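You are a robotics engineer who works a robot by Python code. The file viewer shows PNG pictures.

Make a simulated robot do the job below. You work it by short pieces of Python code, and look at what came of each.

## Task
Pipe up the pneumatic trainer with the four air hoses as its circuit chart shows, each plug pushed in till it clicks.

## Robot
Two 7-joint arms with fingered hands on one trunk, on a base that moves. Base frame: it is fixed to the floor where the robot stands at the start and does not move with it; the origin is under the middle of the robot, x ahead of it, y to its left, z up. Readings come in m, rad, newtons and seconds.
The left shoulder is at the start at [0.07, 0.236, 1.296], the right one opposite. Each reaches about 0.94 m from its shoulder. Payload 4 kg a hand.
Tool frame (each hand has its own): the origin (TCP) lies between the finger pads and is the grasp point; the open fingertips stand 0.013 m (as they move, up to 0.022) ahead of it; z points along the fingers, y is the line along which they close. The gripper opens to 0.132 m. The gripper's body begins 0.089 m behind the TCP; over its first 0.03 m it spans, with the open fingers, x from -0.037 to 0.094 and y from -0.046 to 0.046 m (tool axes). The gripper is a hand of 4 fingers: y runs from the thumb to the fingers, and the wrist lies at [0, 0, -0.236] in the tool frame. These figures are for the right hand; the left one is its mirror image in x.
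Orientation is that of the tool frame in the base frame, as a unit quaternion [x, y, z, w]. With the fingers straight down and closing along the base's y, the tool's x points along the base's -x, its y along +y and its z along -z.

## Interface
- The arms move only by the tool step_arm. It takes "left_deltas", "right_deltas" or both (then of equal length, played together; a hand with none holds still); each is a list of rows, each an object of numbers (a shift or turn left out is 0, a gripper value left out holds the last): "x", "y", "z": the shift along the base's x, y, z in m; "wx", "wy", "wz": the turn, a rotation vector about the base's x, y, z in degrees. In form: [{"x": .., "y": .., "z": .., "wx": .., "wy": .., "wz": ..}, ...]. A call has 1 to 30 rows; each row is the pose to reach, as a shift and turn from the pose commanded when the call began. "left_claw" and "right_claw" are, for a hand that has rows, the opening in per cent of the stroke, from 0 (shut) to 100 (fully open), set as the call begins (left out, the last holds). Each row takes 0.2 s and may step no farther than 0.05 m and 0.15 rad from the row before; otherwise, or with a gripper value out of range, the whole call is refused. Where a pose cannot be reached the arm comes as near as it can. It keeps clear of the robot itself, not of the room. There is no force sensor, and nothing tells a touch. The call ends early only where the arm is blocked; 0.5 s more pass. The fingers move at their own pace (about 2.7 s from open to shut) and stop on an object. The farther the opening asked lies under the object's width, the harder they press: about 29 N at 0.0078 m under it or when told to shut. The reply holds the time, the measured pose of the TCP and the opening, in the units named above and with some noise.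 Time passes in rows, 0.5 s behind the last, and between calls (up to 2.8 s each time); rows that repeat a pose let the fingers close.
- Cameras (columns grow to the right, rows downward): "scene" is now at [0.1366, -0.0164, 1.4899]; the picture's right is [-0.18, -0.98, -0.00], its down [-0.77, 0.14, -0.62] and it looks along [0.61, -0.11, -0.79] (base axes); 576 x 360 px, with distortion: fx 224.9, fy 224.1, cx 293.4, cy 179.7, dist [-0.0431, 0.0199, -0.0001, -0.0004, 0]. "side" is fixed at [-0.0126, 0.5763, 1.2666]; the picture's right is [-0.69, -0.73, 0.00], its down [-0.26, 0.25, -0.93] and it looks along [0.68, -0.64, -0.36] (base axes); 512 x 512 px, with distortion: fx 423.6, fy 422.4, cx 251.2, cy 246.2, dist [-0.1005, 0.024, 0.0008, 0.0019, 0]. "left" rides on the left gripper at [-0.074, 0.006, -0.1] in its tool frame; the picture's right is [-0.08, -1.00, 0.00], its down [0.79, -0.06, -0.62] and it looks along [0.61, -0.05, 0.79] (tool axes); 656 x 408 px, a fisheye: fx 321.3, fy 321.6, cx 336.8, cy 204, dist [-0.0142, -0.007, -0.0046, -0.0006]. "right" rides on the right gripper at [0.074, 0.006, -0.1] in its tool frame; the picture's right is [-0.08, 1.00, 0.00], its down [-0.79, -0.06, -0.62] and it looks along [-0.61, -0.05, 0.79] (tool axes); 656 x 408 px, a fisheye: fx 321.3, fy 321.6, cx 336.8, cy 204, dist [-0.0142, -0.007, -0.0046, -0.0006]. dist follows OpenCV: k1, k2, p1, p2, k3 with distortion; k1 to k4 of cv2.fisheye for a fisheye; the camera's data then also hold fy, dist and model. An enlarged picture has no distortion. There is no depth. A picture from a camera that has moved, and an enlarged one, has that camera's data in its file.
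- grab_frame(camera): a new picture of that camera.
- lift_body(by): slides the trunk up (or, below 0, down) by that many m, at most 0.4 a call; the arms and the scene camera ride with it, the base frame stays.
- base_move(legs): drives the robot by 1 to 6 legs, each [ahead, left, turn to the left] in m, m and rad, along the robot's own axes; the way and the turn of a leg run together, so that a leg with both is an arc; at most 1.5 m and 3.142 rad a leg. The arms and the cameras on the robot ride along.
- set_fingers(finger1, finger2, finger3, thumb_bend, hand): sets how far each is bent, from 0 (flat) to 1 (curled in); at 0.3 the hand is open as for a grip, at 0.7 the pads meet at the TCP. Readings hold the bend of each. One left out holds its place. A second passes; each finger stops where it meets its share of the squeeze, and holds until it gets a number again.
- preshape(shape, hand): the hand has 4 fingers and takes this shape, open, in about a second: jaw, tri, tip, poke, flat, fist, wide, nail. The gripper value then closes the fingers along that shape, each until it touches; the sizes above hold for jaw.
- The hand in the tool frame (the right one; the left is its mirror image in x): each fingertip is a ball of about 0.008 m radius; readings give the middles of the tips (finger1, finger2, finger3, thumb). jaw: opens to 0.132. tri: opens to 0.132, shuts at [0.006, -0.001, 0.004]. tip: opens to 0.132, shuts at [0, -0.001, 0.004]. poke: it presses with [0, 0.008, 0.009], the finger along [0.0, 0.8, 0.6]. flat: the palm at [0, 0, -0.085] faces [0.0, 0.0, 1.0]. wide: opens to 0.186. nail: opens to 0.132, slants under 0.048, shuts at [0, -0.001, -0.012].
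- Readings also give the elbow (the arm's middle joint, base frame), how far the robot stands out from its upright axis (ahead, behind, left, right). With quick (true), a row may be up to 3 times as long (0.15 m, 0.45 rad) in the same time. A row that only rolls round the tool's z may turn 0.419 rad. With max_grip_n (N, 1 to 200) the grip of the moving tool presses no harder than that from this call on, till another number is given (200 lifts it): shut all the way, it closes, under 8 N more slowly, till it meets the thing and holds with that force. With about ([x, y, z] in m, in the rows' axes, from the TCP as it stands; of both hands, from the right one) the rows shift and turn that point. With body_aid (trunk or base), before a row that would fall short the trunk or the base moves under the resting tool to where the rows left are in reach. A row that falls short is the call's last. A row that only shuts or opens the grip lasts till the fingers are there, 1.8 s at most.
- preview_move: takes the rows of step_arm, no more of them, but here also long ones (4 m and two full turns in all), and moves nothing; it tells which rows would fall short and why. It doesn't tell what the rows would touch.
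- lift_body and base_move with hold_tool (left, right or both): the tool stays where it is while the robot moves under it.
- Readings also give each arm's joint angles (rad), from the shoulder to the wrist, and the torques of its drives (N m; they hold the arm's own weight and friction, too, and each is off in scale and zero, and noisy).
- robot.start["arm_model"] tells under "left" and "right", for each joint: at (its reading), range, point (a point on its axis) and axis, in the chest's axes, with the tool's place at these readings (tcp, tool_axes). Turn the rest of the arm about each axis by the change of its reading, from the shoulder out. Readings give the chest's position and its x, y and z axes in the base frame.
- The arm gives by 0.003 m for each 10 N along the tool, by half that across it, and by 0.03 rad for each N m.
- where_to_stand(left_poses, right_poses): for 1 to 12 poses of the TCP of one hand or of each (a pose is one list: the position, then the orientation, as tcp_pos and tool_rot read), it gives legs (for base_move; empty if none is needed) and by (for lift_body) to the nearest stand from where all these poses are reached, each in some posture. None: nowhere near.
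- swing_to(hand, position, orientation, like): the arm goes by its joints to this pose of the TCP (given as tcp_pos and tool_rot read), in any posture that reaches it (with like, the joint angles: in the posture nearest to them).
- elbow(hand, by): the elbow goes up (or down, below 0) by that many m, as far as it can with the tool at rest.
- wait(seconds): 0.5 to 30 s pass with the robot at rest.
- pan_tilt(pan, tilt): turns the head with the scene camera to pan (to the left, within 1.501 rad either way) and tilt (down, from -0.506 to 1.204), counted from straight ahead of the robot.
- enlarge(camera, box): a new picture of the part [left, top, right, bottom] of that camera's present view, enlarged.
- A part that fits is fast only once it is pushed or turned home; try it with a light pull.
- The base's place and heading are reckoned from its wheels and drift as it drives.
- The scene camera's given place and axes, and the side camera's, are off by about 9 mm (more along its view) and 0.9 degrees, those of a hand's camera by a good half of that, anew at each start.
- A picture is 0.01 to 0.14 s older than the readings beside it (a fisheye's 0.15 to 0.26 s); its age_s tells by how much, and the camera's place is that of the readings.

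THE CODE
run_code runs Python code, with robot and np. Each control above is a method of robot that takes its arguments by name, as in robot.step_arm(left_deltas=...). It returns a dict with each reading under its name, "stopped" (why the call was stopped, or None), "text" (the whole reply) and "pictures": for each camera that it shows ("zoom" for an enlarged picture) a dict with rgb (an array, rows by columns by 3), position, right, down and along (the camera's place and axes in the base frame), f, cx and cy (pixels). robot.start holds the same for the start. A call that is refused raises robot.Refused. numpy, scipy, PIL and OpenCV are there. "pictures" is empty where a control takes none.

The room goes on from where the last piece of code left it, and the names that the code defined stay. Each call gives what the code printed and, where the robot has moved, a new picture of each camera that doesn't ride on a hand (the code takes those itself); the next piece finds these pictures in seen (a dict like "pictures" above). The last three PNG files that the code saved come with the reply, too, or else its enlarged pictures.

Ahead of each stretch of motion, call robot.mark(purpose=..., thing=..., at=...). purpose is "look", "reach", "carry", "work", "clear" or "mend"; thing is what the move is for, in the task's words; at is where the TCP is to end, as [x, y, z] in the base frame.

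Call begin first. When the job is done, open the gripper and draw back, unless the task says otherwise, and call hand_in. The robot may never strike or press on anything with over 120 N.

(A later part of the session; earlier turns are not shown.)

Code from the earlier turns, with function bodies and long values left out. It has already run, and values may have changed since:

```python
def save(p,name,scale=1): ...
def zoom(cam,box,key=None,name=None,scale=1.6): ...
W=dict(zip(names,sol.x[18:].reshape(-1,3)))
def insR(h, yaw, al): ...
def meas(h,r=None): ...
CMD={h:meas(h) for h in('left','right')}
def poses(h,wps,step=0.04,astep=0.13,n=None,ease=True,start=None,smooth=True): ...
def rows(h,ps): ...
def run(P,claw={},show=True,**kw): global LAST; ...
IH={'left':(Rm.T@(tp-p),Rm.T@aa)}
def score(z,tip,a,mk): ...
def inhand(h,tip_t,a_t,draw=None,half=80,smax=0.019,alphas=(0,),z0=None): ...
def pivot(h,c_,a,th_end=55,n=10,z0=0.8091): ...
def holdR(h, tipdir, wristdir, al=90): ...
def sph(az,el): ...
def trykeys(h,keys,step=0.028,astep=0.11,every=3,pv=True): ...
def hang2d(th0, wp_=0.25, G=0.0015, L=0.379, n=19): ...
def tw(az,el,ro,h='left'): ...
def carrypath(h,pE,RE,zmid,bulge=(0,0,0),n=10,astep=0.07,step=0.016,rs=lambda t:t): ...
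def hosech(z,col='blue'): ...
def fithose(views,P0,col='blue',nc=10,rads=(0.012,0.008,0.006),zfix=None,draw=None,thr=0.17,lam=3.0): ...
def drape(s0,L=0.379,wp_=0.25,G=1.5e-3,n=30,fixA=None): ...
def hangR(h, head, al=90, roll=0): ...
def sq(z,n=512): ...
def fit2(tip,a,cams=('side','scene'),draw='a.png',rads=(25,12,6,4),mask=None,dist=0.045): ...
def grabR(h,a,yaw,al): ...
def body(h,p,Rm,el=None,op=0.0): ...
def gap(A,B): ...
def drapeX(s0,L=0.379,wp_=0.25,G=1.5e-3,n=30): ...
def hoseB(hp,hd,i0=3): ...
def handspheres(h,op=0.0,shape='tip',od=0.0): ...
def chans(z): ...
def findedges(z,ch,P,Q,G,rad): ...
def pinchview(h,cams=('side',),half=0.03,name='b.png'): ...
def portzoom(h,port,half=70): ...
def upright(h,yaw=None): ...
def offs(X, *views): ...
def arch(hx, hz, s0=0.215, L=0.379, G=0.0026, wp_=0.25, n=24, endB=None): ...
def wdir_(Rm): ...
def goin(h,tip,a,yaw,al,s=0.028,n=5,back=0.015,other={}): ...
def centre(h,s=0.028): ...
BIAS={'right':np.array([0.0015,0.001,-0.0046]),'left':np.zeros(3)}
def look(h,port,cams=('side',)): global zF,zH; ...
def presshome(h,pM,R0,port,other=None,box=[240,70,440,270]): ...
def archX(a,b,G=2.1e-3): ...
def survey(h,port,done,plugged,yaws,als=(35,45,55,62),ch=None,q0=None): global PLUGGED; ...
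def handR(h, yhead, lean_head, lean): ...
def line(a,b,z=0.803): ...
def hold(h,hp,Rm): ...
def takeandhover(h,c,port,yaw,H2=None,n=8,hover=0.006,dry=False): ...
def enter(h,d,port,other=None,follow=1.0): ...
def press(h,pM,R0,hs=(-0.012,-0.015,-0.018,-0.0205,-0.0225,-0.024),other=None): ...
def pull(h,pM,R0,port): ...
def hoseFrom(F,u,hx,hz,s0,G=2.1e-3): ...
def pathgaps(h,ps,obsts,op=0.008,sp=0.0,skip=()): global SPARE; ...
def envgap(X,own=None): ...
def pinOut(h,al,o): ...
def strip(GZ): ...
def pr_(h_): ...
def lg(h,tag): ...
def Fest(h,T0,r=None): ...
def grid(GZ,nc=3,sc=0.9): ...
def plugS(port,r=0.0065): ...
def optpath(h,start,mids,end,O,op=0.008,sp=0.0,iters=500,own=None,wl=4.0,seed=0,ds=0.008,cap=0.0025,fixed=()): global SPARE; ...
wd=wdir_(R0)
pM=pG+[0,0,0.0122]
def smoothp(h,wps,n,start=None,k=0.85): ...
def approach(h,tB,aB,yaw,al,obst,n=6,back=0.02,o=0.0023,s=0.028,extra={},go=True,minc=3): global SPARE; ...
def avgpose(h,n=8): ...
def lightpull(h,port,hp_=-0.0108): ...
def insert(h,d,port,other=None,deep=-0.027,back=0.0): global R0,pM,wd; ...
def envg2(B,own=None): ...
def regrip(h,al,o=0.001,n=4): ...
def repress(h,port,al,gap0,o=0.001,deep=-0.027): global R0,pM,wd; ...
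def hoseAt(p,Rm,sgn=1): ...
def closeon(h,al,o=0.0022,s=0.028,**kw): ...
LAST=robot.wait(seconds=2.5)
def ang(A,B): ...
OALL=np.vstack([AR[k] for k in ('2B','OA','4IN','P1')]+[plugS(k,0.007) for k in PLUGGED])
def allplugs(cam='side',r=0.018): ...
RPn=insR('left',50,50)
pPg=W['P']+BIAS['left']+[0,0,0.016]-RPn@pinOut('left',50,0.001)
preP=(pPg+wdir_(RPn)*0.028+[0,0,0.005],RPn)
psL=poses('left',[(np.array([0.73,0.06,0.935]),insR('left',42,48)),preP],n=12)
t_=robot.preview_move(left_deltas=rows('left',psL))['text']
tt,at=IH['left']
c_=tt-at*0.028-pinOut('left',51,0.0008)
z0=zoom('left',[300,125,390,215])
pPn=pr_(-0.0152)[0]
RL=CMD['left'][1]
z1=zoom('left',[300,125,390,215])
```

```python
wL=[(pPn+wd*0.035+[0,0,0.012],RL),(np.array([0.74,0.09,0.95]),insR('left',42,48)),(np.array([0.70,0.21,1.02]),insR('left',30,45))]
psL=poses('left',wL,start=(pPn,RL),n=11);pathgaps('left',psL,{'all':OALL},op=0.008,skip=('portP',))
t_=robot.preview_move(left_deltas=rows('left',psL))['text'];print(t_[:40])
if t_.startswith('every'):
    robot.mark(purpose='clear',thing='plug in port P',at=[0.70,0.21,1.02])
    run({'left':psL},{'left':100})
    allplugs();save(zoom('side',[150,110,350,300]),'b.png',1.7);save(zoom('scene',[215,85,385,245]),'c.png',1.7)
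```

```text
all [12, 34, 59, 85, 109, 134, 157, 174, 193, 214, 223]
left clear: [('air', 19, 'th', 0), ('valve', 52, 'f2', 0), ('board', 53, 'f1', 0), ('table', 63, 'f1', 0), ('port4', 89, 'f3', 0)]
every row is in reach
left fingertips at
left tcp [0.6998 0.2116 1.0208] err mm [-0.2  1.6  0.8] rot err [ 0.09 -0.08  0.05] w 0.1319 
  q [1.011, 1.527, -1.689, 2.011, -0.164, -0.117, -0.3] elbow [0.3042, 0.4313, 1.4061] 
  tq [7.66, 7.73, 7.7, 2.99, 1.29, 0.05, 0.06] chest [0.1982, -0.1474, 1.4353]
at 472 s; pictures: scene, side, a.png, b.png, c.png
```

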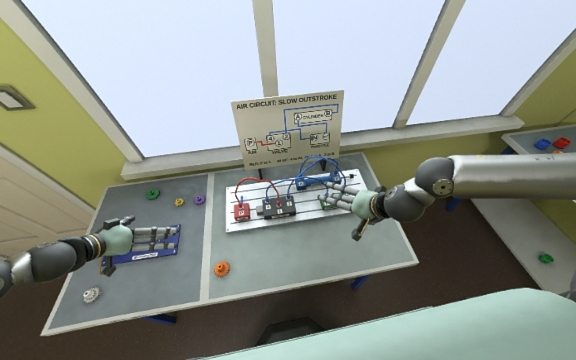

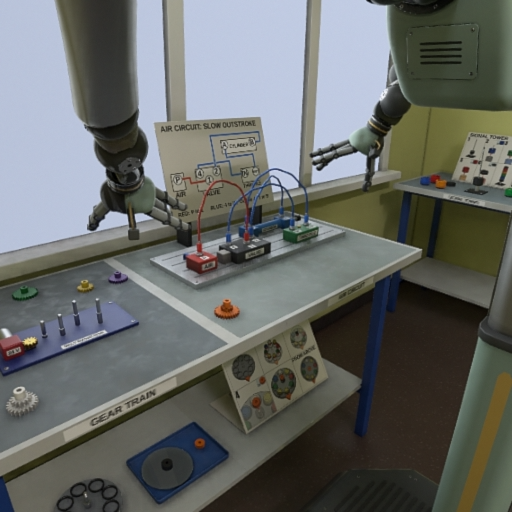

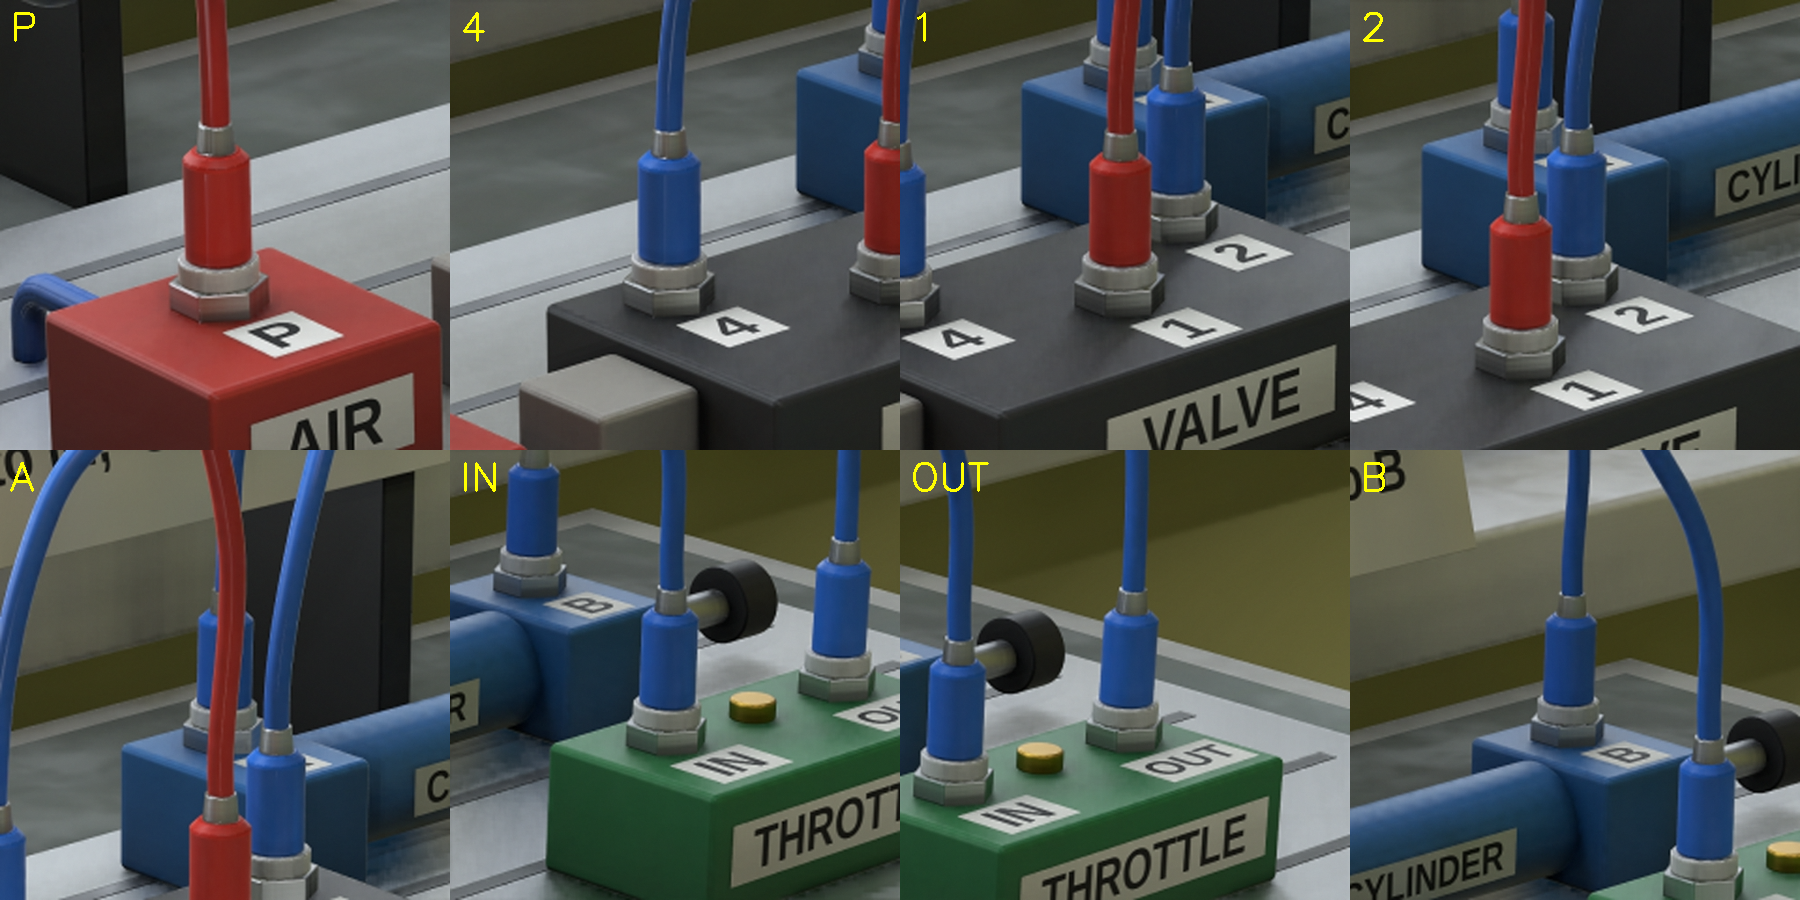

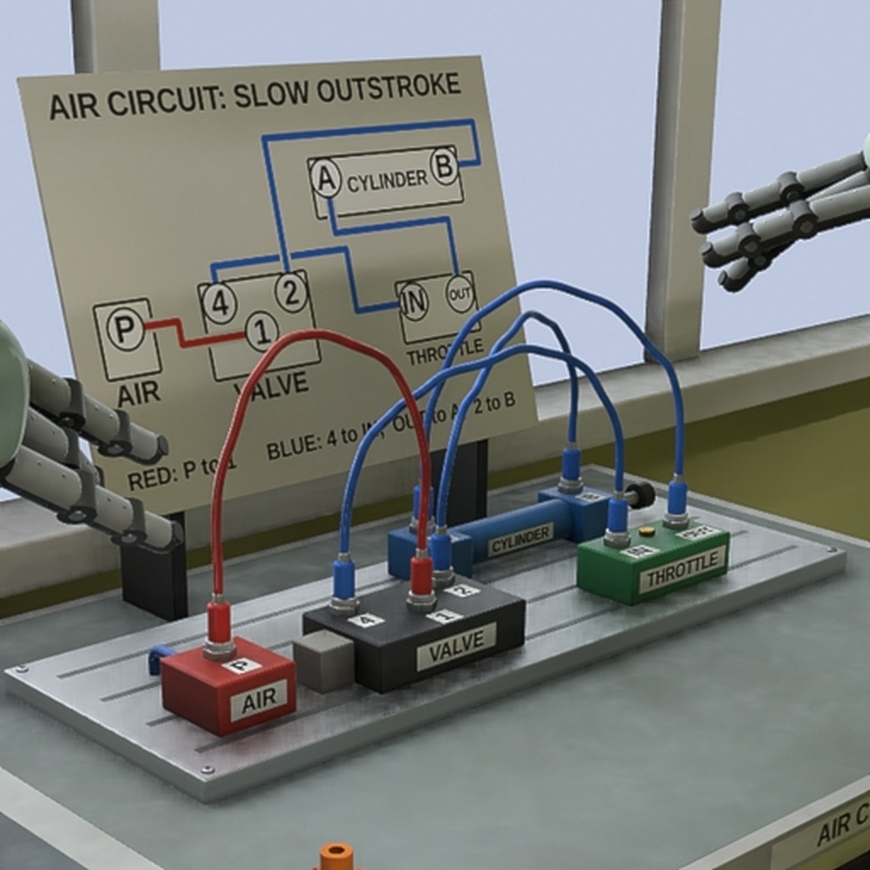

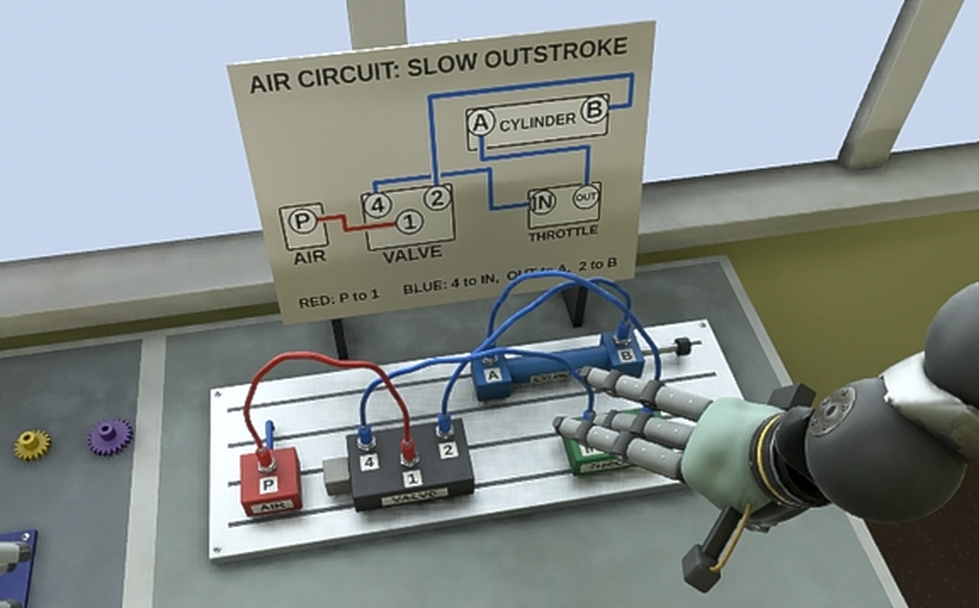

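Request:
hand_in()

```text
Handed in.
```

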